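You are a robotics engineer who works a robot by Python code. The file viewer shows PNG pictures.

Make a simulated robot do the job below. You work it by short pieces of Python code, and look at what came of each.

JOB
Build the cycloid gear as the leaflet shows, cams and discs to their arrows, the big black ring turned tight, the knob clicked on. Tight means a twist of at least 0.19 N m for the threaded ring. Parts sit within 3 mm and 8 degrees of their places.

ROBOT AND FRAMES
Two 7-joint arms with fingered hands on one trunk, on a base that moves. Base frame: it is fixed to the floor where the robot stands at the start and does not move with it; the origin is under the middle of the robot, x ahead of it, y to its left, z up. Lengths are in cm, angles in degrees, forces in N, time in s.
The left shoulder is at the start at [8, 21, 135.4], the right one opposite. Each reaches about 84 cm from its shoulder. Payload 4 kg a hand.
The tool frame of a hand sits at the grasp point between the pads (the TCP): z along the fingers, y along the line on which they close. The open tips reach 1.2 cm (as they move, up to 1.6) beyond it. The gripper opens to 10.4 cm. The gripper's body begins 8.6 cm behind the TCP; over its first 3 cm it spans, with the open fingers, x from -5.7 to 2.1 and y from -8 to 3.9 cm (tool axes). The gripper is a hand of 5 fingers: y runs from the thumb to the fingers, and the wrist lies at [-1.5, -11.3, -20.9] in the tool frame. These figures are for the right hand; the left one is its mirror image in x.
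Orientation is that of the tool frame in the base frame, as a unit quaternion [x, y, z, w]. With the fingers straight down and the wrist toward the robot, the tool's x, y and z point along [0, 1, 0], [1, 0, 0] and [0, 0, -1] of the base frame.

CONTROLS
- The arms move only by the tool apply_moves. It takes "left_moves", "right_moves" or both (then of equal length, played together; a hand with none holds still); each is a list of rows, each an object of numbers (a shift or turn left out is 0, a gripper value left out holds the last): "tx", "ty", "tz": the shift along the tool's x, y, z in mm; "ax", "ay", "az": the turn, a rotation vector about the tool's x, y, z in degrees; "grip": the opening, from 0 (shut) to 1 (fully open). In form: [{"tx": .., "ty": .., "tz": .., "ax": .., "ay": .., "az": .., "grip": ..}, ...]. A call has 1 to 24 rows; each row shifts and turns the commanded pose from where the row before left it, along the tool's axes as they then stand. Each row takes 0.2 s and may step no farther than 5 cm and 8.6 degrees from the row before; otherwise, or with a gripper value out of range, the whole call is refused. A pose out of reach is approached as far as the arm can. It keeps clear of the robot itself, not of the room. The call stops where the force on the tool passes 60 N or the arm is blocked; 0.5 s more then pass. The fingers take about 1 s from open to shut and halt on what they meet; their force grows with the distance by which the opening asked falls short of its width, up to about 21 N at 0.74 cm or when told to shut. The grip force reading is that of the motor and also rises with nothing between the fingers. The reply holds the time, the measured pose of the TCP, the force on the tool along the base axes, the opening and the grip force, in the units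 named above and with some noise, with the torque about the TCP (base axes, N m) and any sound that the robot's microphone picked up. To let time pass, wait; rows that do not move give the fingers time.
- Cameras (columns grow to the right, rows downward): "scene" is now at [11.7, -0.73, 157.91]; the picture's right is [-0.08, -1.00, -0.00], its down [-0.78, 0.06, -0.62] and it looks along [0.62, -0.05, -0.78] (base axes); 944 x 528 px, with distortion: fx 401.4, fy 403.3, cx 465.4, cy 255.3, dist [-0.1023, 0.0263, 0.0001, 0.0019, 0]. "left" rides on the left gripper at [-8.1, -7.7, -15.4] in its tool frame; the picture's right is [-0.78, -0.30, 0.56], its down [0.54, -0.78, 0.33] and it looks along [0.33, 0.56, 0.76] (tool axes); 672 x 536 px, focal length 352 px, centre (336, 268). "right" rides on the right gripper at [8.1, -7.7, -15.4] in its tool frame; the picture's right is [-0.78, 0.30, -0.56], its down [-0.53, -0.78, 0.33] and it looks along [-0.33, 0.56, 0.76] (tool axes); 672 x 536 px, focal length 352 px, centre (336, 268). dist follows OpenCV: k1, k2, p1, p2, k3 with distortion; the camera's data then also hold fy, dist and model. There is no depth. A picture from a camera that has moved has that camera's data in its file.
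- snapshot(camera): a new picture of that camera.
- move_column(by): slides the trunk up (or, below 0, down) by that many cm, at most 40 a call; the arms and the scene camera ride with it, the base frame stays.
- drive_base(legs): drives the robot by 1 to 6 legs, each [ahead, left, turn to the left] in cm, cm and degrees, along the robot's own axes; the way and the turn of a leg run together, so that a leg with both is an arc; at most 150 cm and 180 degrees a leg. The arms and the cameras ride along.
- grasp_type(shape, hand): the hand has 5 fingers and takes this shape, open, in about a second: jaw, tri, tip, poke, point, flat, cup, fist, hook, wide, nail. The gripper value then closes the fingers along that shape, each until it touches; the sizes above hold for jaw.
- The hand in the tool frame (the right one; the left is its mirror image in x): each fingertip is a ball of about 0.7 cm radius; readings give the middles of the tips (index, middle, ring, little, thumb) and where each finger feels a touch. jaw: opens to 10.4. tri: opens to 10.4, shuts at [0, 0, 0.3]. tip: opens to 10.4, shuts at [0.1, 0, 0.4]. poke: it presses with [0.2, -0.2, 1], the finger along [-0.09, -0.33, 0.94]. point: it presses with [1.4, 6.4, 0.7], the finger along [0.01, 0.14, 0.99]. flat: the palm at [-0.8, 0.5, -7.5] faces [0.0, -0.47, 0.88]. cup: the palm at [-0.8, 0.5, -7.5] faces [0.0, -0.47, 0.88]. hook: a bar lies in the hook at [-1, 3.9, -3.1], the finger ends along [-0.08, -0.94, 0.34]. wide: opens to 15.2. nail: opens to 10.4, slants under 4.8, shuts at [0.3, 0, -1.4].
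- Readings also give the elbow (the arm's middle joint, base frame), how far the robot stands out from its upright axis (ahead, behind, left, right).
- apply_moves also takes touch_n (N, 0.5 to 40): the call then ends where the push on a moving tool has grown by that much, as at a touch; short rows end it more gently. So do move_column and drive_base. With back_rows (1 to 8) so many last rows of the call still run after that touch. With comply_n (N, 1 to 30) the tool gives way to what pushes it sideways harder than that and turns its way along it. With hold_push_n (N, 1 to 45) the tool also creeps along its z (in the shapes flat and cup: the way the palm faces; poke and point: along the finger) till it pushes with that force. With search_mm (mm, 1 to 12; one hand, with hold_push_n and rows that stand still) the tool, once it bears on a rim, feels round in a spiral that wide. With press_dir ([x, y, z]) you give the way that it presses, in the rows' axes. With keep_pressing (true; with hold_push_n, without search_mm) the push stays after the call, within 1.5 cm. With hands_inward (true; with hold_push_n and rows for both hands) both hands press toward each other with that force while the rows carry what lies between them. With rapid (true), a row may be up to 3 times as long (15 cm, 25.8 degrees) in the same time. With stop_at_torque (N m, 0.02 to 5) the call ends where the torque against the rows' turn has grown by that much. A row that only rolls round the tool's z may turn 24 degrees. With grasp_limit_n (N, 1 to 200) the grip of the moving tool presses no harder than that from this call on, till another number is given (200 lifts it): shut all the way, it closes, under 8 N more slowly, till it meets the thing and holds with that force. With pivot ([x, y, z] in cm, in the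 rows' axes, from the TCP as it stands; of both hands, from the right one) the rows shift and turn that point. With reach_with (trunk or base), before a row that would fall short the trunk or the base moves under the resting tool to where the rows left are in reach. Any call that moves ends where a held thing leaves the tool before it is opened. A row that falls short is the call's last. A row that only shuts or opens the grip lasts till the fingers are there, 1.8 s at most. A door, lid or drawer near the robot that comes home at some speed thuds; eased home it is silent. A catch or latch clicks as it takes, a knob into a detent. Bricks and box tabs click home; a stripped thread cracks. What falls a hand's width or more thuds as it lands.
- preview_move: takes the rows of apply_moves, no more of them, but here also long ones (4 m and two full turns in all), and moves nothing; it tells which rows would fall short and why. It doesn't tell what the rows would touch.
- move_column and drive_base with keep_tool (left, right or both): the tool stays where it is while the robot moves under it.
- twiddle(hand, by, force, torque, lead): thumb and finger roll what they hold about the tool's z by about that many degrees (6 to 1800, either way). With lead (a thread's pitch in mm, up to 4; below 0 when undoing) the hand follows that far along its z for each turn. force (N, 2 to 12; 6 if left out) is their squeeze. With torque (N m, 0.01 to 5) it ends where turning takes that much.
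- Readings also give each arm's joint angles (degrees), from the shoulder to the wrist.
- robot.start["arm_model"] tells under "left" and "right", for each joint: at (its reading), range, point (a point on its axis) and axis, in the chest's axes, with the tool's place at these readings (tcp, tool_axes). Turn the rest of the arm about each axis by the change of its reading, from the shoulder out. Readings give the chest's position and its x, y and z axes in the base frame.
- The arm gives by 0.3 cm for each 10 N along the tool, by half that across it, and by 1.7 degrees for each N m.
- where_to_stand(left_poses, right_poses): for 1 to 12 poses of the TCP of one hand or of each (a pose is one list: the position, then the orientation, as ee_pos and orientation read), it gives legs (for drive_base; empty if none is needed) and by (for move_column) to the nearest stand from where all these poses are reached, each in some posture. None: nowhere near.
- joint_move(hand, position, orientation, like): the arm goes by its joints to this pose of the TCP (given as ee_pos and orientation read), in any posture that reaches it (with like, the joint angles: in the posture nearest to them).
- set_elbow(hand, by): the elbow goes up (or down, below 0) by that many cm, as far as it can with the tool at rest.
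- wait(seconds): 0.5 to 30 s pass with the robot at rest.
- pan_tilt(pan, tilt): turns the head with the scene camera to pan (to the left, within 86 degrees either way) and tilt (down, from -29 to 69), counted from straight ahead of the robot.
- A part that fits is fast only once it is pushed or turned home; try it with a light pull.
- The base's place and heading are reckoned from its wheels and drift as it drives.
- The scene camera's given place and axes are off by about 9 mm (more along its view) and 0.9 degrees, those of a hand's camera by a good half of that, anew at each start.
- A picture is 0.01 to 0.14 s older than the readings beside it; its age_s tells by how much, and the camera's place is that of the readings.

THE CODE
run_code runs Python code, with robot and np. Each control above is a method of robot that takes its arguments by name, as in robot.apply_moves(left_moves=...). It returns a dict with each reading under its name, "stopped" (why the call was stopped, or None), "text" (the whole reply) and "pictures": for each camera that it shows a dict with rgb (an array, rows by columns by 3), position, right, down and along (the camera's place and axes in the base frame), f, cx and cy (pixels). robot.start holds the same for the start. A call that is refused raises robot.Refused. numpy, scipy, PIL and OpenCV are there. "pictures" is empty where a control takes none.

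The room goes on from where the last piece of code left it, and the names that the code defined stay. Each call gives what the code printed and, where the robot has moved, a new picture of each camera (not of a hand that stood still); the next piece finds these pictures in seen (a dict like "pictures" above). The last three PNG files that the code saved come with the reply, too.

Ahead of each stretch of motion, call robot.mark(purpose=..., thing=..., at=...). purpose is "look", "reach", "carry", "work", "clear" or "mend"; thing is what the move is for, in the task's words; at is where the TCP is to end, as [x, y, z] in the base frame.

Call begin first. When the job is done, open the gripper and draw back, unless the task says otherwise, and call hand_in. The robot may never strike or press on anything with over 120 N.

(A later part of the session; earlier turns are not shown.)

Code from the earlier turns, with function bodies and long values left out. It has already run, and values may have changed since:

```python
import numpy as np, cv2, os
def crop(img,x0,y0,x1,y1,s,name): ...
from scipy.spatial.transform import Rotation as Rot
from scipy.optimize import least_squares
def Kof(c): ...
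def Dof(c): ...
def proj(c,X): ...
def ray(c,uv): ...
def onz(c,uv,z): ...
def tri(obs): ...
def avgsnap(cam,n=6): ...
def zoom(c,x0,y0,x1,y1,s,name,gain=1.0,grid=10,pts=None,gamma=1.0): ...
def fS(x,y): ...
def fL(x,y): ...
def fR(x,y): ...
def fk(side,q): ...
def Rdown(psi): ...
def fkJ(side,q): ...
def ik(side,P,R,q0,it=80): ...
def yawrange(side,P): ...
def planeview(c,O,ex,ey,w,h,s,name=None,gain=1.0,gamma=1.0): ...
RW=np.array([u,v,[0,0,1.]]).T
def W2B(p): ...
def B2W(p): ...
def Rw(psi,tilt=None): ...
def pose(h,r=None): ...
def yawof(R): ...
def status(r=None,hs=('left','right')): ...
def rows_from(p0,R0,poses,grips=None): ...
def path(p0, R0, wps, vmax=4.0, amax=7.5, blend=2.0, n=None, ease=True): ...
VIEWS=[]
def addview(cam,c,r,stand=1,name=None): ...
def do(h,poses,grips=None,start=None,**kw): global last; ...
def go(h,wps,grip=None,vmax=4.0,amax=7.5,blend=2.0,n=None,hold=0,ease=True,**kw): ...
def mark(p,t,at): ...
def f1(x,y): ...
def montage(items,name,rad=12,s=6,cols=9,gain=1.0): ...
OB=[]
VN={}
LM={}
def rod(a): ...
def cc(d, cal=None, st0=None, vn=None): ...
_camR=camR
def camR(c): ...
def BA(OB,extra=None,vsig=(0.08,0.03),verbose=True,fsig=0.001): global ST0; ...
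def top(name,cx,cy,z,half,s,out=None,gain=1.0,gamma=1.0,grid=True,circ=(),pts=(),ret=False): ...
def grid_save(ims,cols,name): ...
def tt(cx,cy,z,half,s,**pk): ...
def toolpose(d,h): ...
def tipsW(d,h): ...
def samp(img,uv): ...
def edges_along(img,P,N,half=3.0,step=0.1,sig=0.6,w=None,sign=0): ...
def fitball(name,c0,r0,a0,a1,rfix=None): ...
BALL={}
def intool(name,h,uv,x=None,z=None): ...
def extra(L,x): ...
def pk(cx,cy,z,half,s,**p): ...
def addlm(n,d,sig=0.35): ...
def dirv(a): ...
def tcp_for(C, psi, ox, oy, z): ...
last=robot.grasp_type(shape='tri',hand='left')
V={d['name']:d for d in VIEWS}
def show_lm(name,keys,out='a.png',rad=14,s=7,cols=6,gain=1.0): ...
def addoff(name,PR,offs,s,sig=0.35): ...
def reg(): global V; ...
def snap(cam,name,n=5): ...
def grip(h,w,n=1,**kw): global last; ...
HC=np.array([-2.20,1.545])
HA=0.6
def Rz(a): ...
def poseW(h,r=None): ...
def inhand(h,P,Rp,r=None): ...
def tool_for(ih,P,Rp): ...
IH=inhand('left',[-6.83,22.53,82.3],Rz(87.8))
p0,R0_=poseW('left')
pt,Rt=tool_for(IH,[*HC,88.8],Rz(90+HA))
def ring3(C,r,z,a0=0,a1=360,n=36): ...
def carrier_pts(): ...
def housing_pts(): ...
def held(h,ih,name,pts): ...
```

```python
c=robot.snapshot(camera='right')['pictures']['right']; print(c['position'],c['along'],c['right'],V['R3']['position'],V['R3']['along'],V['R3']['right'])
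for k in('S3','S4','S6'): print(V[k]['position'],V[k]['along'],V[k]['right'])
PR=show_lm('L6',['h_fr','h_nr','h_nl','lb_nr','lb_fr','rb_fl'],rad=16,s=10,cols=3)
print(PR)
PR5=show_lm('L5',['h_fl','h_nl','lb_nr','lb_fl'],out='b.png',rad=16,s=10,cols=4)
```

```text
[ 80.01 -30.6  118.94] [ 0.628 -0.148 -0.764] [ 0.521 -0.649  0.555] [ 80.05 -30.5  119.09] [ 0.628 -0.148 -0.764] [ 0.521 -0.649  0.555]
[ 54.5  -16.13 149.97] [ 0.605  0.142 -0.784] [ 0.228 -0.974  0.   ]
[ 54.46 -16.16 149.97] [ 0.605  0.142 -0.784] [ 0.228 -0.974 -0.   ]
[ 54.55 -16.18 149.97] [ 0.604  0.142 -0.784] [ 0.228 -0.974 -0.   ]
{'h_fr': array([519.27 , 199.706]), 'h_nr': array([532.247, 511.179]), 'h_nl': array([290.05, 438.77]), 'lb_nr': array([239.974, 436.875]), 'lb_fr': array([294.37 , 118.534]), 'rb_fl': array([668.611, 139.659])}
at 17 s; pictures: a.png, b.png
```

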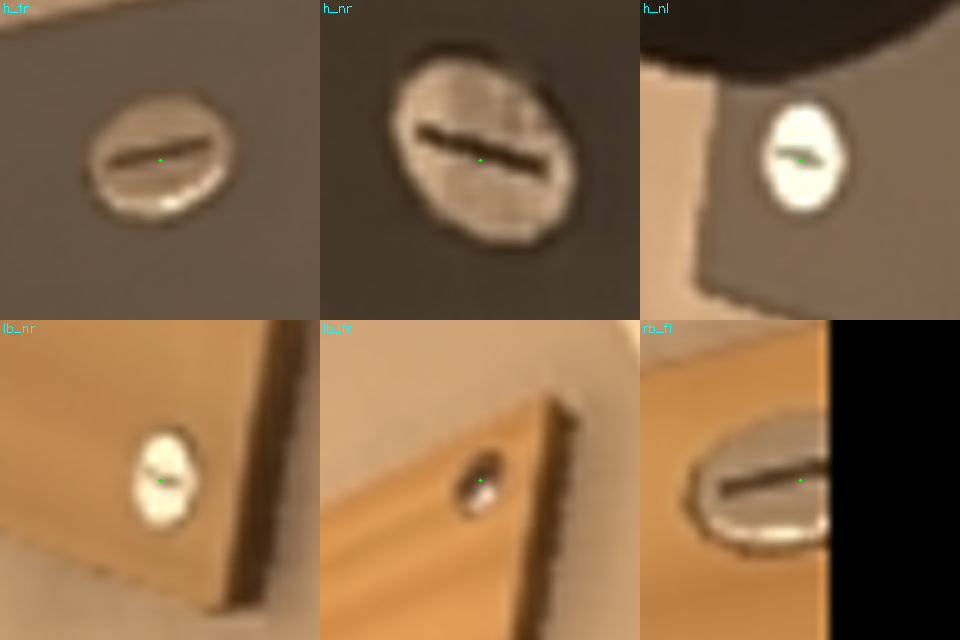

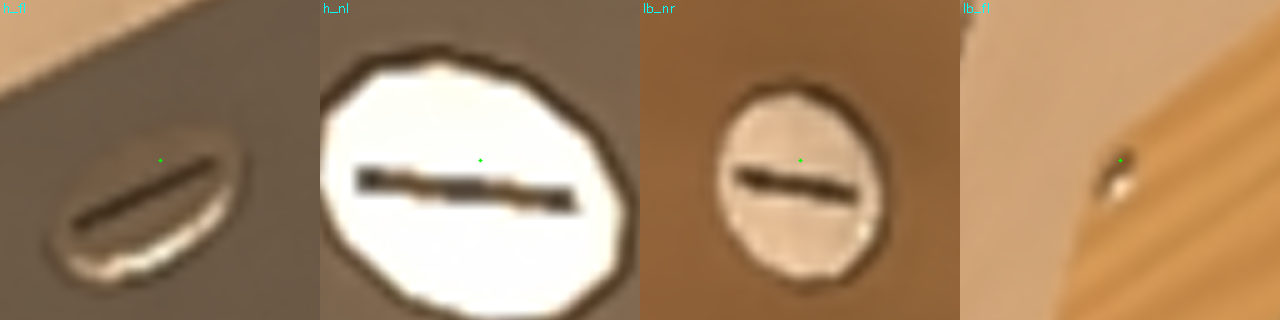

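```python
addoff('L6',PR,dict(h_fr=(0,-7),h_nr=(3,-10),h_nl=(1,-3),lb_nr=(2,-2),lb_fr=(0,0)),10,0.3)
addoff('L5',PR5,dict(h_fl=(-14,34),h_nl=(-13,30),lb_nr=(-2,26),lb_fl=(-3,15)),10,0.3)
def f6(x,y): return np.array([260+x/5,200+y/5])
BA(OB,extra,vsig=(0.04,0.06))
MOUNT={}
for h,sx in(('left',-1),('right',1)):
    Rs=[pose(h,d['read'])[1].T@_camR(d) for d in VIEWS if d['cam']==h]
    MOUNT[h]=(np.array([sx*8.1,-7.7,-15.4]),Rot.from_matrix(Rs).mean().as_matrix())
Rl=MOUNT['left'][1]; Mx=np.diag([-1.,1,1]); Rr=Mx@MOUNT['right'][1]@Mx
Rm=Rot.from_matrix([Rl,Rl,Rr]).mean().as_matrix(); print(Rm.T, np.degrees(Rot.from_matrix(Rl.T@Rr).as_rotvec()))
MOUNT['left']=(MOUNT['left'][0],Rm); MOUNT['right']=(MOUNT['right'][0],Mx@Rm@Mx)
def toolpose(d,h):
    if isinstance(d,str): d=V[d]
    if d['cam']!=h:
        p,R=pose(h,d['read']); return B2W(p),RW.T@R
    c=cc(d,cal=np.zeros(9)); R=c['R']@MOUNT[h][1].T
    return c['position']-R@MOUNT[h][0],R
TIPW={k:tipsW(k[0],k[1])[k[2]] for k in BALL}
HC=np.mean([LM[k][:2] for k in('h_fl','h_fr','h_nl','h_nr')],0); print('HC',HC)
for k in('L5','L6'):
    p,R=toolpose(k,'left'); print(k,p,yawof(RW@R),R[:,2])
p,R=toolpose('L5','left'); pins=np.array([LM[k] for k in('c_A','c_B','c_C')])
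IH=(R.T@(np.r_[(pins.mean(0)+LM['c_hole'])[:2]/2,LM['c_hole'][2]]-p),R.T@Rz(87.8)); print(IH[0])
feat=np.array([[0,0,0],*(np.array([[3.09,0,3.07]])@Rz(240).T),*(np.array([[3.09,0,3.07]])@Rz(120).T),*(np.array([[3.85,-0.7,0]])@Rz(240).T)])
obs=np.array([f6(331,580),f6(283,245),f6(213,799),f6(537,307)])
print(proj(cc('L6'),held('left',IH,'L6',feat))-obs)
def fitpose(h,name,ih,feat,obs,sig=(0.2,0.2,0.03,1,1,3),px=0.4):
    p,R=toolpose(name,h); P0=p+R@ih[0]; Rp=R@ih[1]; c=cc(name)
    f=lambda x:np.r_[((proj(c,P0+x[:3]+feat@(rod(x[3:])@Rp).T)-obs)/px).ravel(),x/np.array(sig)]
    x=least_squares(f,np.zeros(6)).x; print('fit',x,'res',(f(x)[:-6]*px).round(1))
    P=P0+x[:3]; Rp=rod(x[3:])@Rp; print('part at',P,'angle',np.degrees(np.arctan2(Rp[1,0],Rp[0,0])),'axis',Rp[:,2])
    return R.T@(P-p),R.T@Rp
IH=fitpose('left','L6',IH,feat,obs)
```

```text
scene [-0.351 -0.271 -0.052  0.206  0.151 -0.45  -0.    -0.043 -0.028] sd [0.123 0.124 0.089 0.168 0.161 0.143]
left [ 0.3    0.065 -0.244  0.313  0.215 -0.444 -0.     0.084  0.011] sd [0.086 0.086 0.083 0.057 0.053 0.104]
right [ 0.125 -0.717 -0.264 -0.341 -0.071 -0.119  0.    -0.051 -0.039] sd [0.136 0.134 0.102 0.098 0.094 0.127]
st0 [-0.335  0.781  0.827]
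L0 17 med 0.08 rms 0.14 [ 0.002  0.01  -0.011  0.037 -0.006  0.029]
L1 3 med 0.11 rms 0.13 [-0.006  0.013 -0.01   0.052  0.001 -0.014]
L2 12 med 0.09 rms 0.13 [-0.016 -0.012 -0.015 -0.019  0.013 -0.029]
L3 7 med 0.07 rms 0.11 [ 0.002 -0.003  0.023 -0.055  0.038  0.013]
L4 8 med 0.10 rms 0.13 [-0.01  -0.019 -0.018  0.011  0.042  0.017]
L5 4 med 0.08 rms 0.09 [ 0.027  0.016  0.022  0.013 -0.081 -0.025]
L6 5 med 0.03 rms 0.04 [-0.002  0.003  0.005  0.004  0.036  0.002]
R0 6 med 0.13 rms 0.17 [-0.016 -0.004  0.003 -0.002  0.02  -0.002]
R1 10 med 0.07 rms 0.11 [ 0.002 -0.008 -0.024 -0.015  0.017 -0.014]
R3 10 med 0.10 rms 0.14 [ 0.021  0.007  0.017  0.03  -0.068  0.01 ]
S0 10 med 0.27 rms 0.28 [ 0.002 -0.023 -0.007 -0.034 -0.006 -0.003]
S1 18 med 0.10 rms 0.14 [ 0.001  0.007 -0.001  0.014 -0.005  0.011]
S3 25 med 0.10 rms 0.15 [ 0.004  0.011  0.013  0.013 -0.006 -0.013]
h_fl [ 6.4  10.32 81.33] [0.07 0.06 0.1 ]
h_fr [ 6.62 -7.07 81.33] [0.07 0.06 0.1 ]
h_nr [-10.77  -7.3   81.33] [0.07 0.07 0.1 ]
h_nl [-10.99  10.12  81.33] [0.06 0.07 0.1 ]
rb_fl [  8.99 -14.35  80.54] [0.08 0.07 0.11]
rb_nl [-12.01 -14.55  80.54] [0.08 0.07 0.11]
rb_nr [-11.65 -44.56  80.54] [0.12 0.11 0.11]
lb_nr [-12.37  17.41  80.54] [0.06 0.08 0.11]
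lb_fl [23.24 50.74 80.54] [0.13 0.14 0.11]
lb_nl [-12.7   50.42  80.54] [0.11 0.12 0.11]
lb_fr [23.62 17.83 80.54] [0.09 0.08 0.11]
rb_fr [  9.27 -44.31  80.54] [0.11 0.11 0.11]
c_hole [-6.83 22.53 82.27] [0.07 0.08 0.13]
c_A [-6.76 25.63 85.35] [0.07 0.09 0.12]
c_B [-4.24 20.89 85.36] [0.07 0.08 0.12]
c_C [-9.61 21.11 85.31] [0.06 0.08 0.12]
shaft [-2.23  1.55 87.54] [0.07 0.07 0.13]
q180 [-2.29  7.33 84.71] [0.08 0.07 0.15]
q144 [ 1.15  6.27 84.65] [0.09 0.07 0.16]
q216 [-5.68  6.19 84.73] [0.07 0.07 0.14]
roll2 [ -1.86 -24.01  83.85] [0.09 0.07 0.21]
roll4 [ -1.75 -35.01  83.92] [0.11 0.11 0.29]
roll8 [ -8.36 -29.54  84.1 ] [0.09 0.08 0.21]
bush1 [  5.95 -37.68  83.04] [0.25 0.22 0.57]
bush2 [  2.19 -38.24  83.08] [0.19 0.2  0.51]
bush3 [ -4.8  -37.54  82.79] [0.12 0.15 0.38]
[[-0.776 -0.296  0.557]
 [ 0.535 -0.777  0.333]
 [ 0.334  0.556  0.761]] [-0.03   0.014  0.02 ]
HC [-2.185  1.519]
L5 [-7.674 21.988 82.52 ] 27.872568379374414 [-0.043  0.074 -0.996]
L6 [-3.177  0.842 89.062] 30.91733519273236 [-0.052  0.069 -0.996]
[0.076 0.984 0.256]
[[ 0.289  0.298]
 [ 0.456  1.815]
 [-0.338  1.77 ]
 [ 0.837  0.171]]
fit [0.011 0.022 0.01  0.181 0.801 1.122] res [-0.1  0.1  0.1  0.6 -0.1 -0.2  0.1 -0.5]
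part at [-2.374  1.452 88.814] angle 91.96752134057499 axis [ 0.019 -0.     1.   ]
at 17 s; pictures: none, as the robot has not moved
```

```python
CUR={}
def setcur(h,name):
    p,R=toolpose(name,h); CUR[h]=(W2B(p),RW@R)
def cur(h):
    return CUR.get(h) or pose(h)
def curW(h):
    p,R=cur(h); return B2W(p),RW.T@R
def after(h,tgt):
    p,R=pose(h)
    if last['stopped'] is None and np.linalg.norm(p-tgt[0])<0.3 and np.degrees(Rot.from_matrix(R.T@tgt[1]).magnitude())<1.0: CUR[h]=tgt
    else: CUR[h]=(p,R)
def go(h,wps,grip=None,vmax=4.0,amax=7.5,blend=2.0,n=None,hold=0,ease=True,gfrom=0,**kw):
    p0,R0=cur(h)
    poses=path(p0,R0,[(W2B(p),R) for p,R in wps],vmax,amax,blend,n,ease)
    poses+= [poses[-1]]*hold
    g=None
    if grip is not None:
        g=[grip/10.4 if i>=gfrom else None for i in range(len(poses))]
    for i in range(0,len(poses),24):
        do(h,poses[i:i+24],g[i:i+24] if g else None,start=(p0,R0) if i==0 else poses[i-1],**kw)
        if last['stopped']: break
    after(h,poses[-1]); return last
HA=0.72; HC=np.array([-2.195,1.525])
setcur('left','L6')
Rp=Rz(90+HA)@np.eye(3); Rp=rod([0,0.5,0])@Rp
p1,R1=tool_for(IH,[*HC,88.3],Rp); p2,_=tool_for(IH,[*HC,82.35],Rp)
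go('left',[(p1,R1),(p2,R1)],vmax=0.6,blend=0.1,touch_n=3,ease=False)
status(hs=['left'])
snap('left','L7')
zoom(V['L7'],260,200,520,440,5,'a.png',gamma=0.8,pts=proj(cc('L7'),np.vstack([held('left',IH,'L7',feat),housing_pts()])))
print(held('left',IH,'L7',feat)[0])
```

```text
left W [-3.03  1.12 87.96] yaw 29.6 z [-0.038  0.071 -0.997] F [ 0.8 -1.  -1.1] M [ 0.01 -0.    0.01] w 5.6 gf 13.9 tri q [-14.0, 8.8, -37.1, 101.6, -32.8, -102.8, 68.6]
   tips [[-0.92, 3.57, 0.4], [0.94, 3.52, 0.38], [2.48, -0.5, -6.44], [3.73, -0.56, -7.01], [-0.1, -3.47, 0.32]] {'left_touch': [[-0.78, 3.23, 0.37], [0.72, 3.32, 0.36], None, None, [-0.15, -3.02, 0.26]], "left joints allow a turn about the tool's z of": [270.0, -20.0]}
t 18.0 stopped stopped in row 3 (left hand): the force on the tool changed by as much as was asked; the commanded pose now lies on the row's line, as far along as the tool got {'stopped in row 3 (left hand)': "the force on the tool changed by as much as was asked; the commanded pose now lies on the row's line, as far along as the tool got"}
[-2.189  1.673 87.772]
at 18 s; pictures: scene, left, a.png
```

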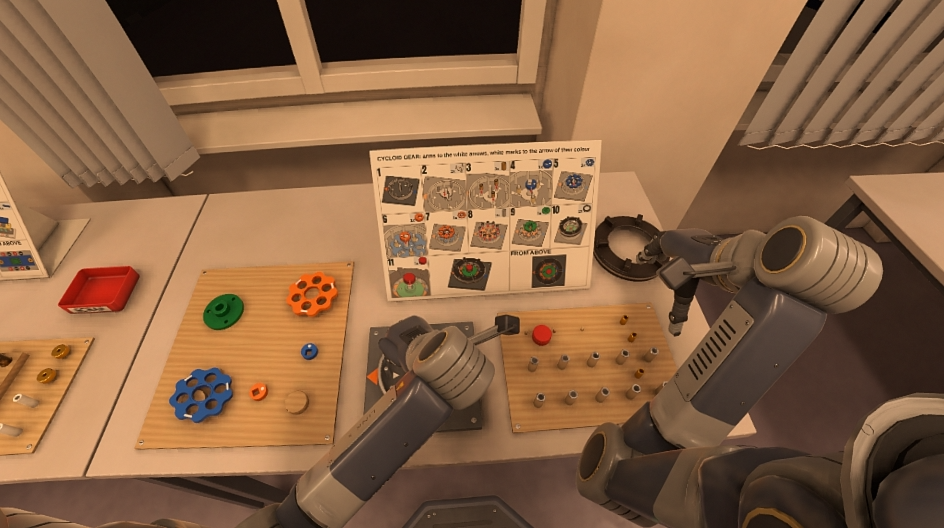

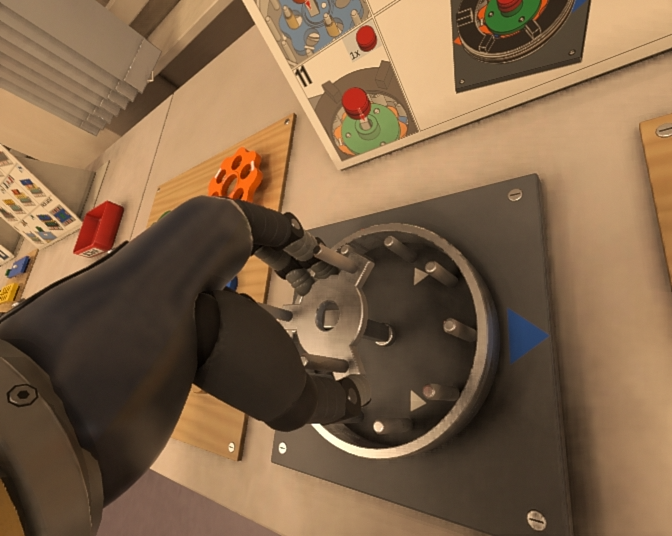

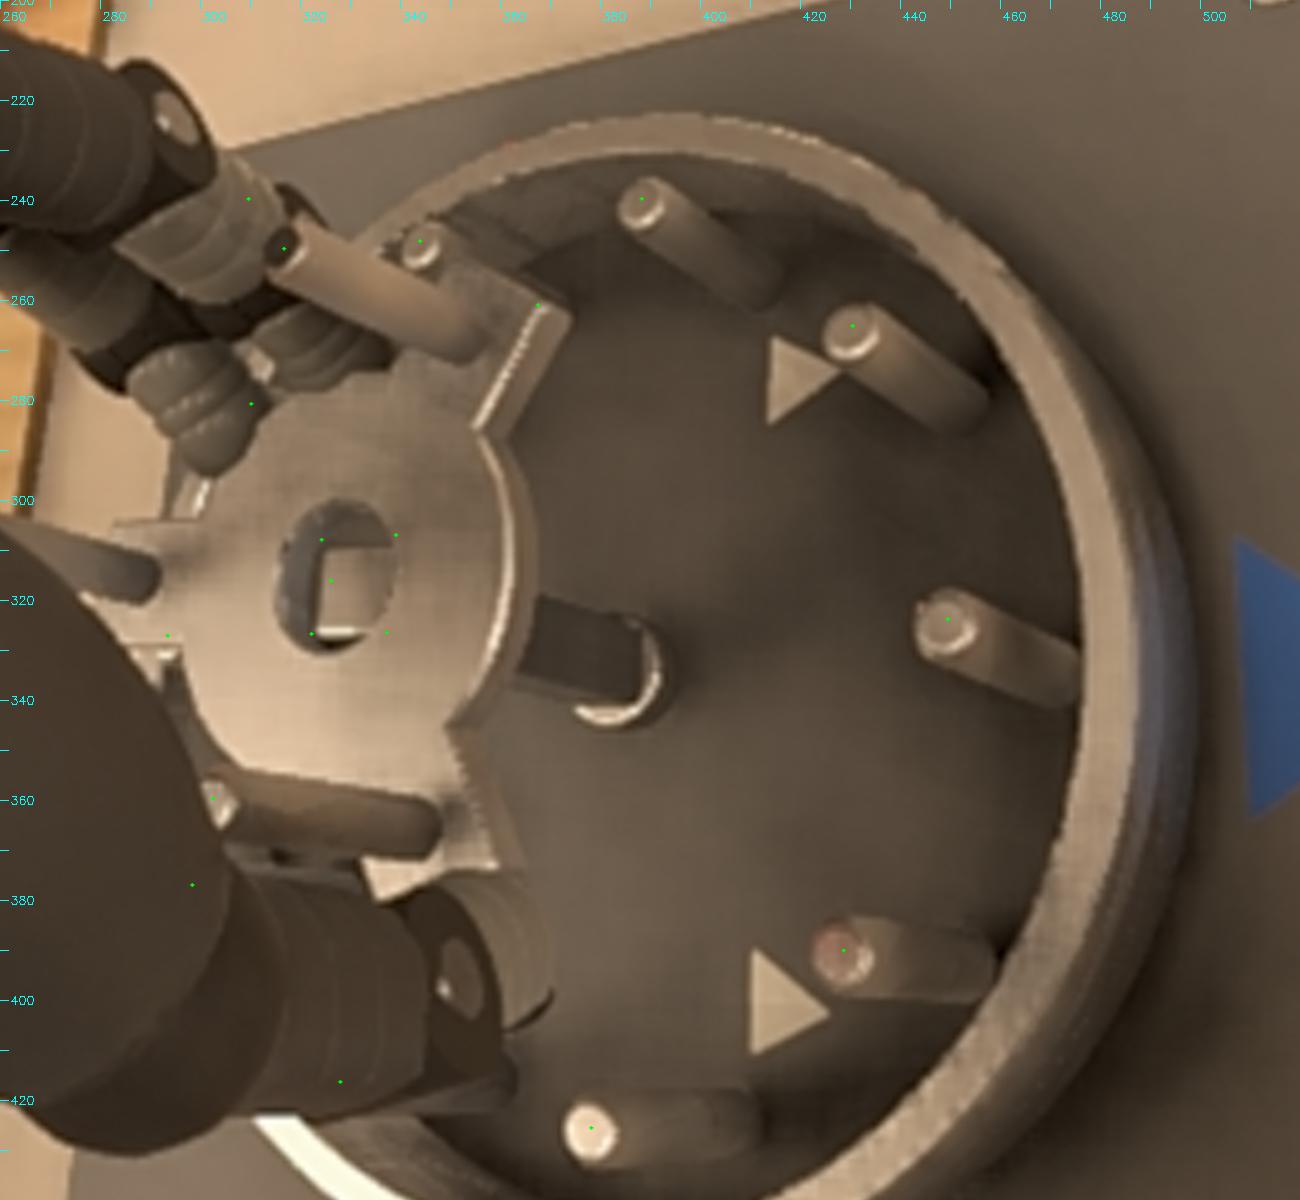

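```python
SCREWS=['h_fl','h_fr','h_nl','h_nr','rb_fl','rb_nl','rb_fr','rb_nr','lb_nr','lb_fr','lb_nl','lb_fl']
def rect(c,P,half,s,ang=0.0,gray=True):
    n=int(round(half*s)); g=np.arange(-n,n+1)/s; A,B=np.meshgrid(g,g,indexing='ij')
    X=np.array(P)+A[...,None]*dirv(ang)+B[...,None]*dirv(ang+90)
    uv=proj(c,X.reshape(-1,3)).reshape(A.shape+(2,)).astype(np.float32)
    im=cv2.remap(c['f32'].astype(np.float32),uv[...,0],uv[...,1],cv2.INTER_CUBIC,borderMode=cv2.BORDER_REPLICATE)
    return im
def peak(m):
    i,j=np.unravel_index(m.argmax(),m.shape); di=dj=0
    if 0<i<m.shape[0]-1 and 0<j<m.shape[1]-1:
        di=0.5*(m[i-1,j]-m[i+1,j])/(m[i-1,j]-2*m[i,j]+m[i+1,j]); dj=0.5*(m[i,j-1]-m[i,j+1])/(m[i,j-1]-2*m[i,j]+m[i,j+1])
    else: return i,j,-1
    return i+di,j+dj,m[i,j]
def findscrew(name,k):
    c=cc(name); P=LM[k]; dist=(P-c['position'])@c['along']
    if dist<5: return None
    uv=proj(c,P)[0]; Hh,Ww=c['rgb'].shape[:2]; rp=0.4*c['f']/dist
    if not(rp*1.3<uv[0]<Ww-rp*1.3 and rp*1.3<uv[1]<Hh-rp*1.3) or rp<3.2: return None
    s=60; im=rect(c,P,0.75,s,HA).mean(2)
    n=int(0.45*s); g=np.arange(-n,n+1)/s; A,B=np.meshgrid(g,g,indexing='ij'); r=np.hypot(A,B)
    slot=((abs(A)<0.045)&(abs(B)<0.28)).astype(np.float32); bl=max(1,0.7*dist/c['f']*s)
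    t=-cv2.GaussianBlur(slot,(0,0),bl); mask=(r<0.335).astype(np.float32)
    m=cv2.matchTemplate(im,t,cv2.TM_CCOEFF_NORMED,mask=mask); m=np.nan_to_num(m,nan=-1,posinf=-1,neginf=-1)
    i,j,q=peak(m); o=(m.shape[0]-1)/2
    # along the slot: use the head's outline (symmetry)
    X=P+(i-o)/s*dirv(HA)+(j-o)/s*dirv(HA+90)
    return proj(c,X)[0],q,X-P,rp
for nm in('L4','L5','L6','L7','R3','L3'):
    for k in SCREWS:
        f=findscrew(nm,k)
        if f: 
            man=[o[2] for o in OB if o[0]==nm and o[1]==k]
            print(nm,k,'q %.2f'%f[1],f[2][:2],'rp %.1f'%f[3],(f[0]-man[0]).round(2) if man else '')
```

```text
L4 h_fl q 0.90 [0.028 0.019] rp 6.8 [-0.56 -0.15]
L4 h_nl q 0.95 [0.001 0.015] rp 9.4 [-0.37 -0.21]
L4 lb_nr q 0.93 [0.006 0.013] rp 7.2 [-0.13 -0.12]
L4 lb_nl q 0.47 [0.137 0.049] rp 3.5 
L5 h_fl q 0.93 [0.017 0.024] rp 8.2 [-0.47 -0.04]
L5 h_nl q 0.96 [0.002 0.008] rp 12.0 [-0.33 -0.03]
L5 lb_nr q 0.95 [-0.003  0.002] rp 8.6 [-0.18 -0.07]
L5 lb_nl q -1.00 [-0.23  -0.303] rp 3.9 
L6 h_fl q -1.00 [-0.28  -0.304] rp 4.2 
L6 h_fr q 0.90 [0.01  0.013] rp 6.2 [-0.23 -0.04]
L6 h_nl q 0.91 [0.001 0.008] rp 4.9 [ 0.01 -0.05]
L6 h_nr q 0.87 [-0.002 -0.001] rp 8.0 [-0.01  0.07]
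L6 lb_nr q 0.87 [-0.002 -0.018] rp 4.2 [0.1  0.08]
L6 lb_fr q 0.73 [0.113 0.035] rp 3.3 [-0.04 -0.74]
L7 h_fl q -1.00 [-0.146 -0.302] rp 4.3 
L7 h_fr q 0.95 [-0.047  0.075] rp 6.4 
L7 h_nl q 0.93 [-0.042  0.105] rp 5.2 
L7 h_nr q 0.76 [-0.066  0.069] rp 8.5 
L7 lb_nr q 0.87 [-0.045  0.134] rp 4.4 
L7 lb_fr q 0.79 [0.087 0.066] rp 3.3 
R3 h_fr q 0.76 [0.023 0.037] rp 4.4 [-0.19 -0.53]
R3 rb_fl q 0.83 [0.033 0.092] rp 3.9 [-0.63 -0.81]
R3 rb_nr q 0.85 [ 0.006 -0.011] rp 4.1 [-0.06 -0.02]
L3 h_fl q 0.84 [0.08  0.004] rp 4.7 [-0.51 -0.49]
L3 h_nl q 0.93 [ 0.017 -0.003] rp 7.0 [-0.19 -0.08]
L3 lb_nr q 0.93 [0.002 0.011] rp 6.3 [-0.24  0.05]
L3 lb_fr q 0.80 [0.126 0.05 ] rp 3.3 [-0.57 -0.47]
at 18 s; pictures: none, as the robot has not moved
```

```python
def resect(name,verbose=True,store=True):
    ob=[]
    for it in range(2):
        ob=[]
        for k in SCREWS:
            f=findscrew(name,k)
            if f and f[1]>0.74 and f[3]>4.0: ob.append((k,f[0],0.3 if f[1]>0.85 else 0.5))
        if not ob: print('no screws',name); return
        X=np.array([LM[o[0]] for o in ob]); uv=np.array([o[1] for o in ob]); sg=np.array([o[2] for o in ob])
        f=lambda x:np.r_[((proj(cc(name,vn=x),X)-uv)/sg[:,None]).ravel(),x/np.array([0.04]*3+[0.065]*3)]
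        x=least_squares(f,np.zeros(6),loss='soft_l1',f_scale=2).x; VN[name]=x
    if verbose: print('resect',name,[o[0] for o in ob],x,'res',(proj(cc(name),X)-uv).round(1).ravel())
    if store:
        OB[:]=[o for o in OB if not(o[0]==name and o[1] in SCREWS)]
        for k,p,s_ in ob: OB.append((name,k,p,s_))
resect('L7'); setcur('left','L7')
print(held('left',IH,'L7',feat)[0], toolpose('L7','left')[0])
p,R=curW('left'); d=np.r_[HC,0]-held('left',IH,'L7',feat)[0]*[1,1,0]; print(d)
R1=cur('left')[1]
go('left',[(p+d+[0,0,-0.3],R1),(p+d+[0,0,82.35-held('left',IH,'L7',feat)[0][2]],R1)],vmax=0.5,blend=0.1,touch_n=5,ease=False)
status(hs=['left'])
snap('left','L8'); resect('L8')
zoom(V['L8'],260,200,520,440,5,'a.png',gamma=0.8,pts=proj(cc('L8'),np.vstack([held('left',IH,'L8',feat),housing_pts()])))
print(held('left',IH,'L8',feat)[0])
```

```text
resect L7 ['h_fr', 'h_nl', 'h_nr', 'lb_nr'] [-0.002  0.01  -0.024  0.069 -0.044 -0.01 ] res [ 0.1 -0.1  0.   0.2 -0.2 -0.3  0.1  0.1]
[-2.143  1.606 87.747] [-2.964  1.016 87.986]
[-0.052 -0.081  0.   ]
left W [-3.04  1.11 82.57] yaw 29.6 z [-0.038  0.071 -0.997] F [-1.2 -0.8  1.3] M [-0.01  0.03 -0.01] w 5.54 gf 14.1 tri q [-13.3, 5.2, -36.7, 94.0, -34.2, -93.3, 73.3]
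   tips [[-0.92, 3.57, 0.4], [0.94, 3.52, 0.38], [2.54, -0.39, -6.54], [3.73, -0.56, -7.01], [-0.03, -3.49, 0.3]] {'left_touch': [[-0.77, 3.22, 0.44], [0.68, 3.34, 0.34], None, None, [0.04, -3.04, 0.3]], "left joints allow a turn about the tool's z of": [270.0, -40.0]}
t 20.5 stopped None {}
resect L8 ['h_fr', 'h_nl', 'lb_nr'] [ 0.009  0.014  0.001  0.111 -0.031 -0.023] res [ 0.1 -0.   0.   0.1 -0.  -0.1]
[-2.11   1.602 82.421]
at 20 s; pictures: scene, left, a.png
```

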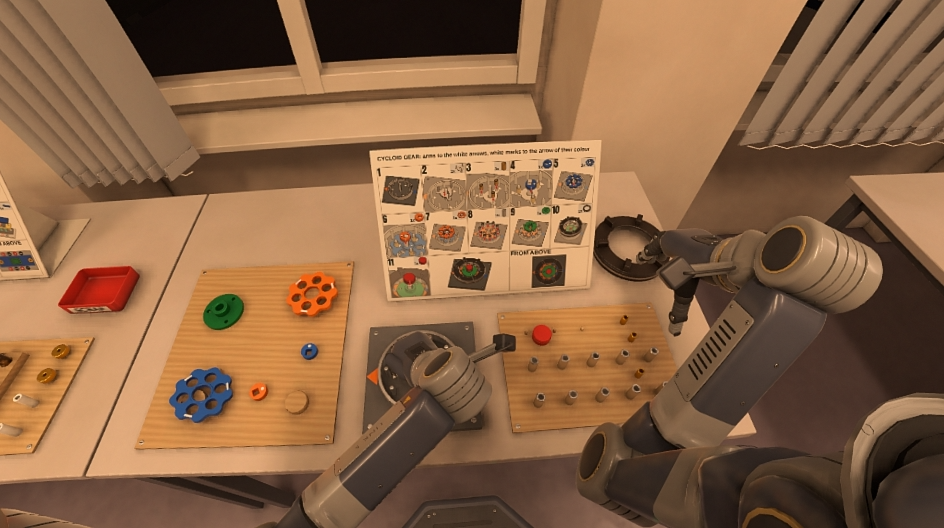

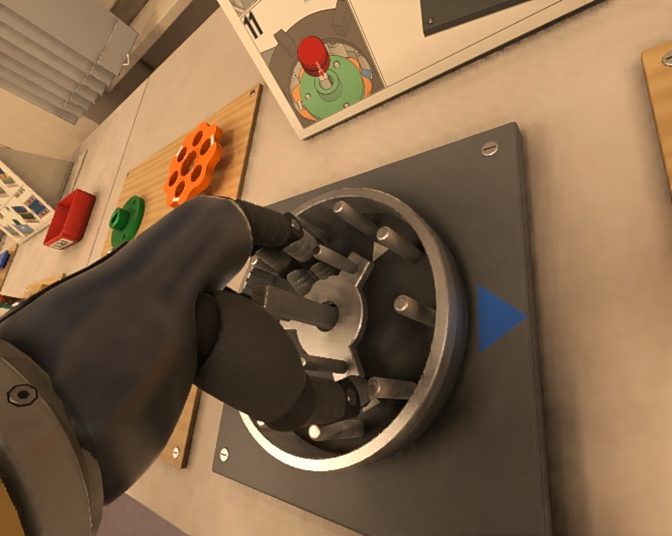

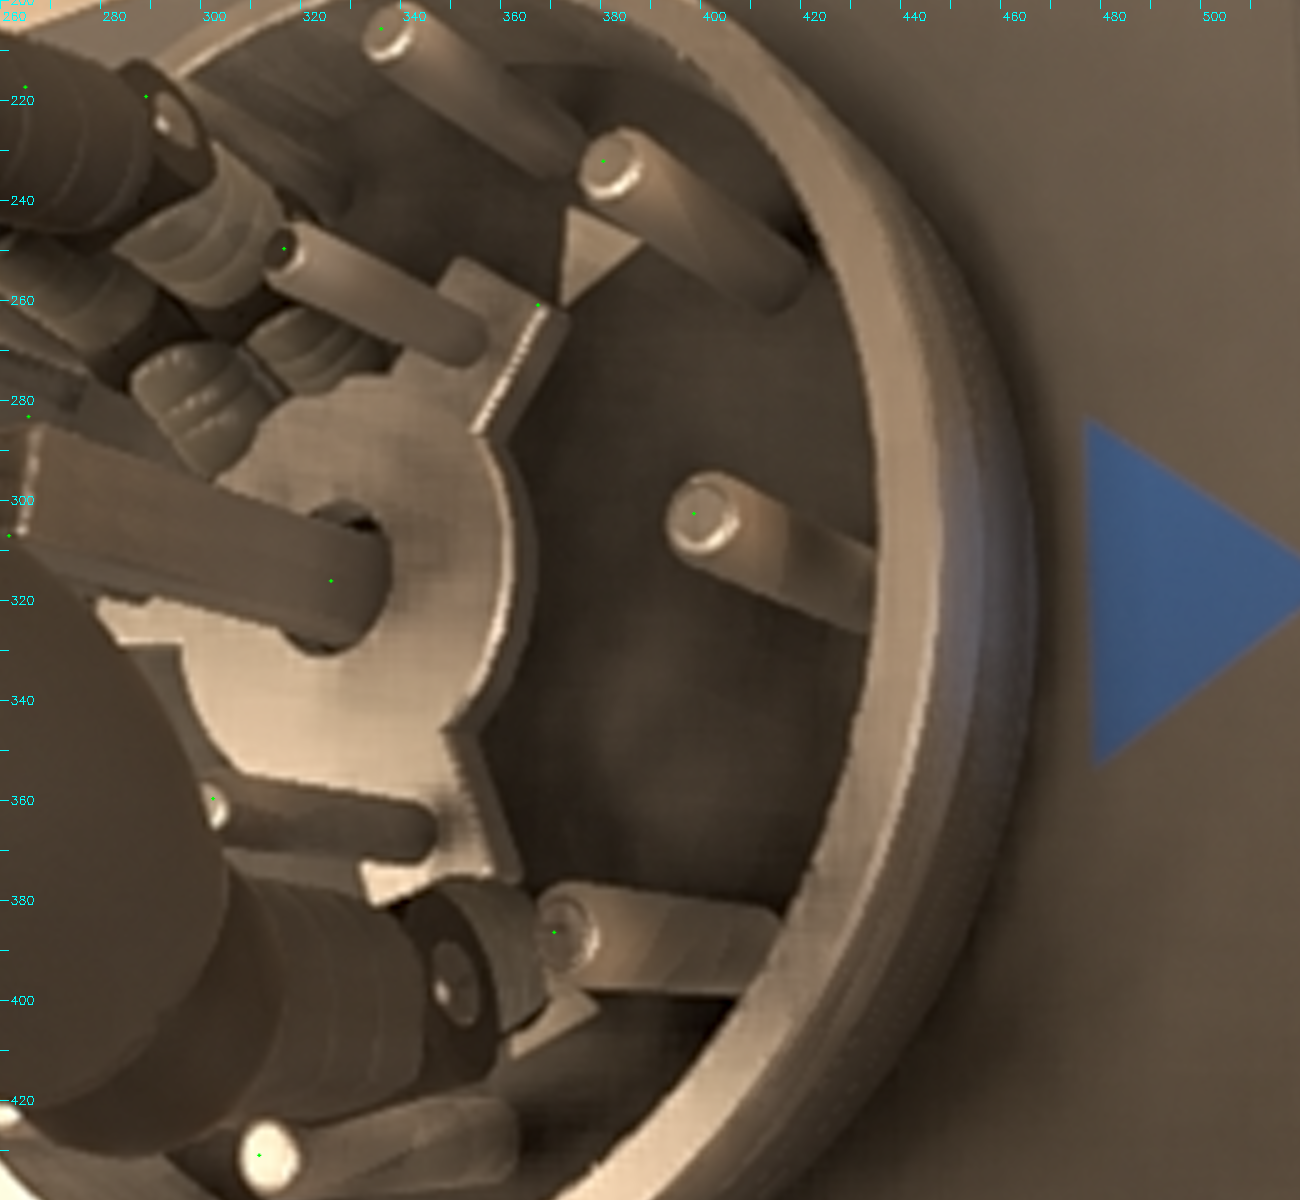

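```python
setcur('left','L8'); p,R=curW('left'); R1=cur('left')[1]
mark('clear','carrier',p+[0,0,8])
go('left',[(p+[0,0,-0.15],R1)],n=1)
grip('left',6.45)
status(hs=['left'])
p,R=curW('left')
go('left',[(p+[0,0,7.5],R1)],vmax=2.0)
status(hs=['left'])
snap('left','L9'); resect('L9')
cp=np.r_[HC,81.65]+carrier_pts()@Rz(90+HA).T
zoom(V['L9'],260,200,520,440,5,'a.png',gamma=0.8,pts=proj(cc('L9'),np.vstack([cp,housing_pts()])))
```

```text
left W [-2.96  1.01 82.54] yaw 29.4 z [-0.033  0.07  -0.997] F [-0.8 -0.4  3.8] M [ 0.01 -0.08  0.01] w 6.47 gf 0.1 tri q [-13.3, 5.1, -36.7, 93.8, -34.4, -92.9, 73.5]
   tips [[-0.88, 4.02, 0.38], [0.86, 3.99, 0.43], [2.54, -0.39, -6.54], [3.73, -0.56, -7.01], [0.0, -4.01, 0.3]] {'left_mean force': [-1.05, -0.74, 2.59], 'left_touch': [[-1.31, 4.28, 1.15], None, None, None, [-0.38, -4.43, 1.24]], "left joints allow a turn about the tool's z of": [270.0, -40.0]}
t 22.0 stopped None {}
left W [-2.94  1.05 90.08] yaw 29.7 z [-0.037  0.073 -0.997] F [-0.2 -0.6  0. ] M [-0.03  0.01  0.04] w 6.51 gf 0.1 tri q [-15.3, 11.1, -36.5, 103.8, -32.3, -106.7, 67.2]
   tips [[-0.92, 3.82, 0.45], [0.86, 3.99, 0.43], [2.42, -0.66, -5.58], [3.67, -0.74, -6.16], [0.0, -4.05, 0.33]] {"left joints allow a turn about the tool's z of": [270.0, -10.0]}
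t 23.4 stopped None {}
resect L9 ['h_fr', 'h_nl', 'h_nr', 'rb_fl', 'lb_nr'] [ 0.002  0.012 -0.02   0.072 -0.049 -0.039] res [-0.1 -0.  -0.   0.1  0.2 -0.1  0.  -0.1  0.1  0. ]
at 23 s; pictures: scene, left, a.png
```

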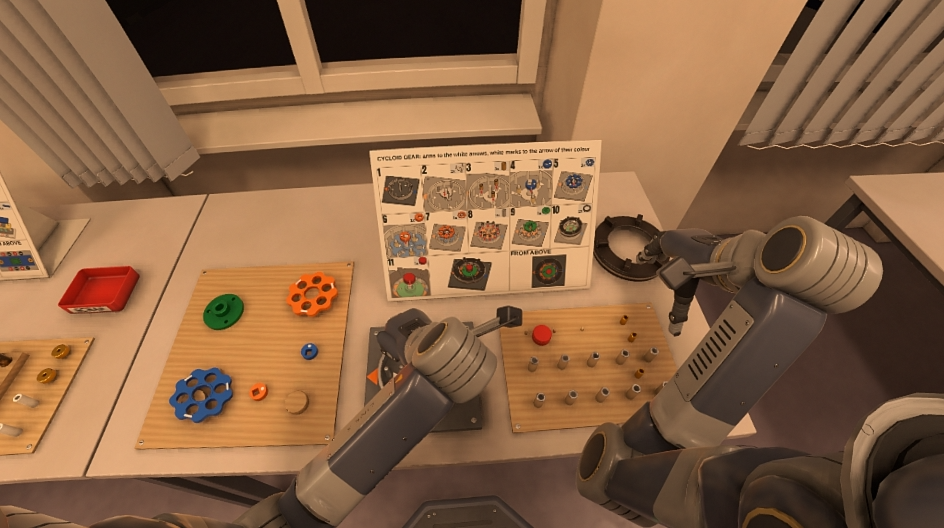

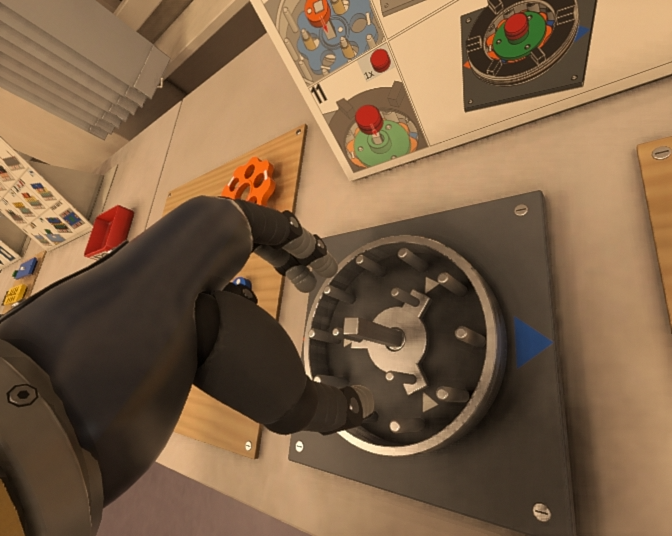

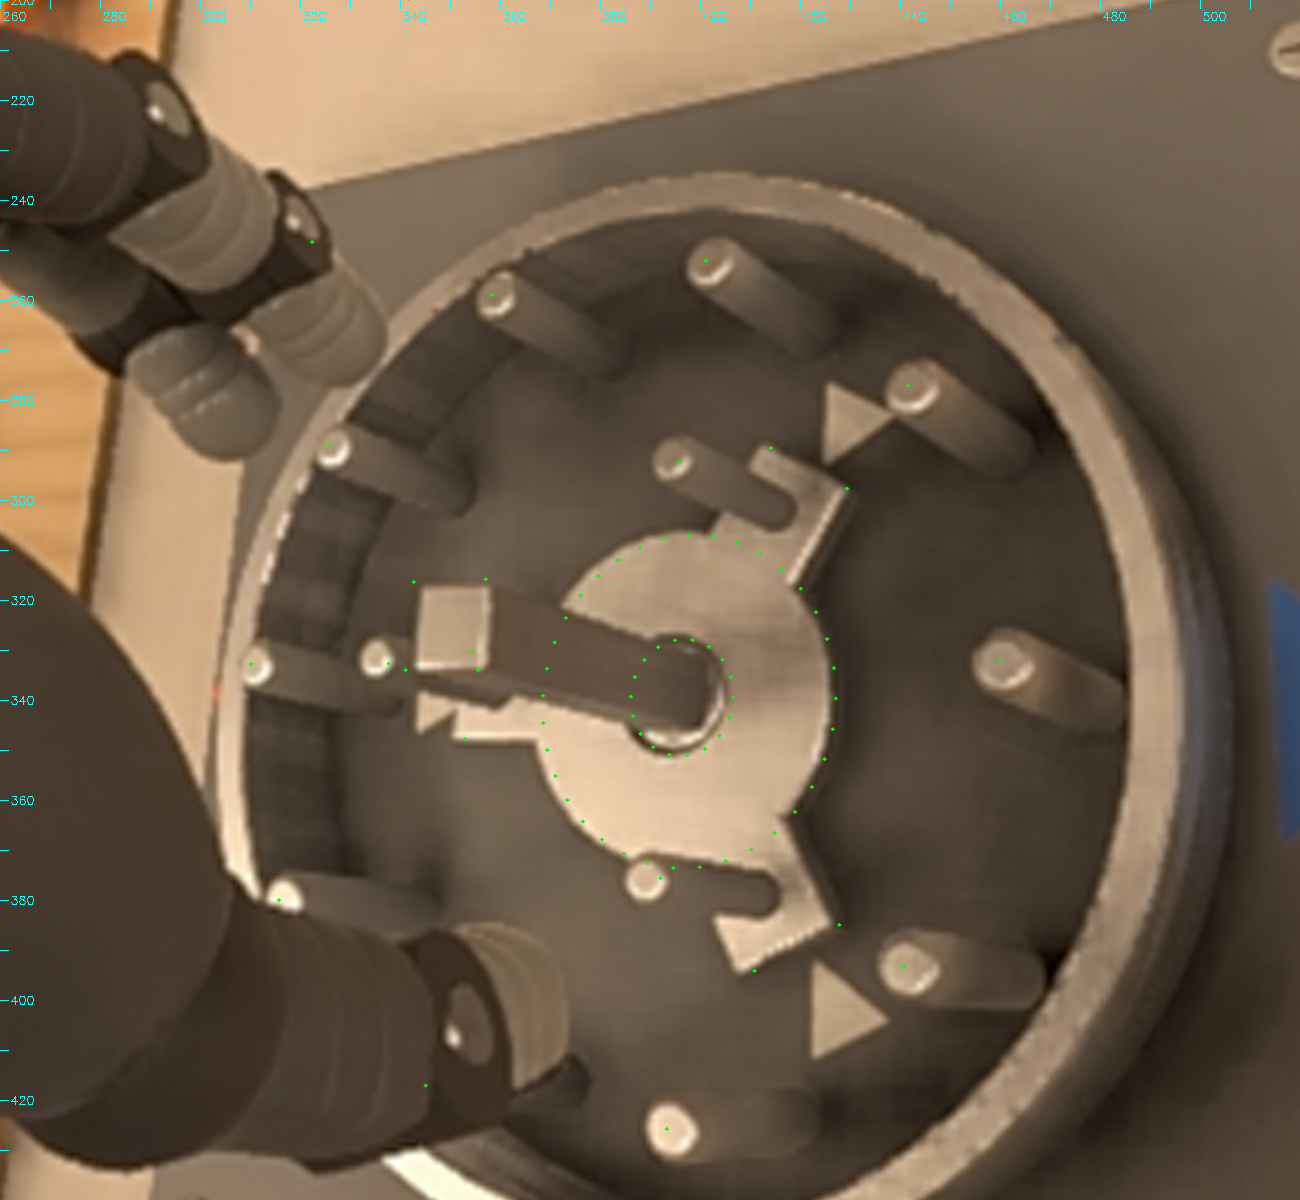

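```python
def go2(L,Rr,gl=None,gr=None,vmax=4.0,amax=7.5,blend=2.0,**kw):
    global last
    W={'left':L,'right':Rr}; G={'left':gl,'right':gr}; st={h:cur(h) for h in W}
    n=max(len(path(*st[h],[(W2B(p),R) for p,R in W[h]],vmax,amax,blend)) for h in W)
    ps={h:path(*st[h],[(W2B(p),R) for p,R in W[h]],vmax,amax,blend,n) for h in W}
    rows={h:rows_from(*st[h],ps[h],None if G[h] is None else [G[h]/10.4]*n) for h in W}
    for i in range(0,n,24):
        last=robot.apply_moves(left_moves=rows['left'][i:i+24],right_moves=rows['right'][i:i+24],**kw)
        if last['stopped']: break
    for h in W: after(h,ps[h][-1])
    return last
def shape(h,s):
    global last
    last=robot.grasp_type(shape=s,hand=h); return last
setcur('left','L9')
mark('reach','first brass bush',(5.8,-37.6,82.6))
shape('right','tip')
go2([((3.0,30,92),Rw(4))],[((5.8,-37.6,87.0),Rw(30))],gl=4.6,gr=2.6)
status()
snap('left','L10'); snap('right','R10'); snap('scene','S10')
for k in('L10','R10'): resect(k)
zoom(V['R10'],260,240,460,440,6,'a.png',gamma=0.9,pts=proj(cc('R10'),np.vstack([tipsW('R10','right')]+[LM[k] for k in('bush1','bush2','bush3','roll4')])))
top('S10',*HC,81.65,8,70,'b.png',gamma=0.7,pts=(np.r_[HC,81.65]+carrier_pts()@Rz(90+HA).T)[:,:2])
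```

```text
left W [ 3.01 30.27 92.05] yaw 4.0 z [-0.002  0.009 -1.   ] F [-0.1 -0.8  0.8] M [-0.06  0.02 -0.04] w 4.58 gf 0.1 tri q [26.0, 9.1, 2.6, 108.1, 14.6, -83.1, -23.2]
   tips [[-0.96, 3.02, 0.4], [0.94, 2.99, 0.47], [2.42, -0.66, -5.58], [3.67, -0.74, -6.16], [0.02, -3.18, 0.34]] {"left joints allow a turn about the tool's z of": [190.0, -220.0]}
right W [  5.75 -37.49  86.91] yaw 30.1 z [-0.002  0.004 -1.   ] F [ 0.6 -0.5  0.9] M [0.   0.01 0.01] w 2.41 gf 0.0 tip q [8.9, 18.6, 33.0, 88.8, 24.8, -91.1, -67.1]
   tips [[-0.06, 2.02, 0.37], [-0.82, -0.42, -4.64], [-2.47, -0.67, -5.49], [-3.69, -0.87, -6.21], [0.03, -2.12, 0.29]] {"right joints allow a turn about the tool's z of": [240.0, -150.0]}
t 27.0 stopped None {}
no screws L10
resect R10 ['rb_fl'] [ 0.006  0.018  0.014  0.141 -0.053  0.02 ] res [ 0.2 -0.1]
at 27 s; pictures: scene, right, left, a.png, b.png
```

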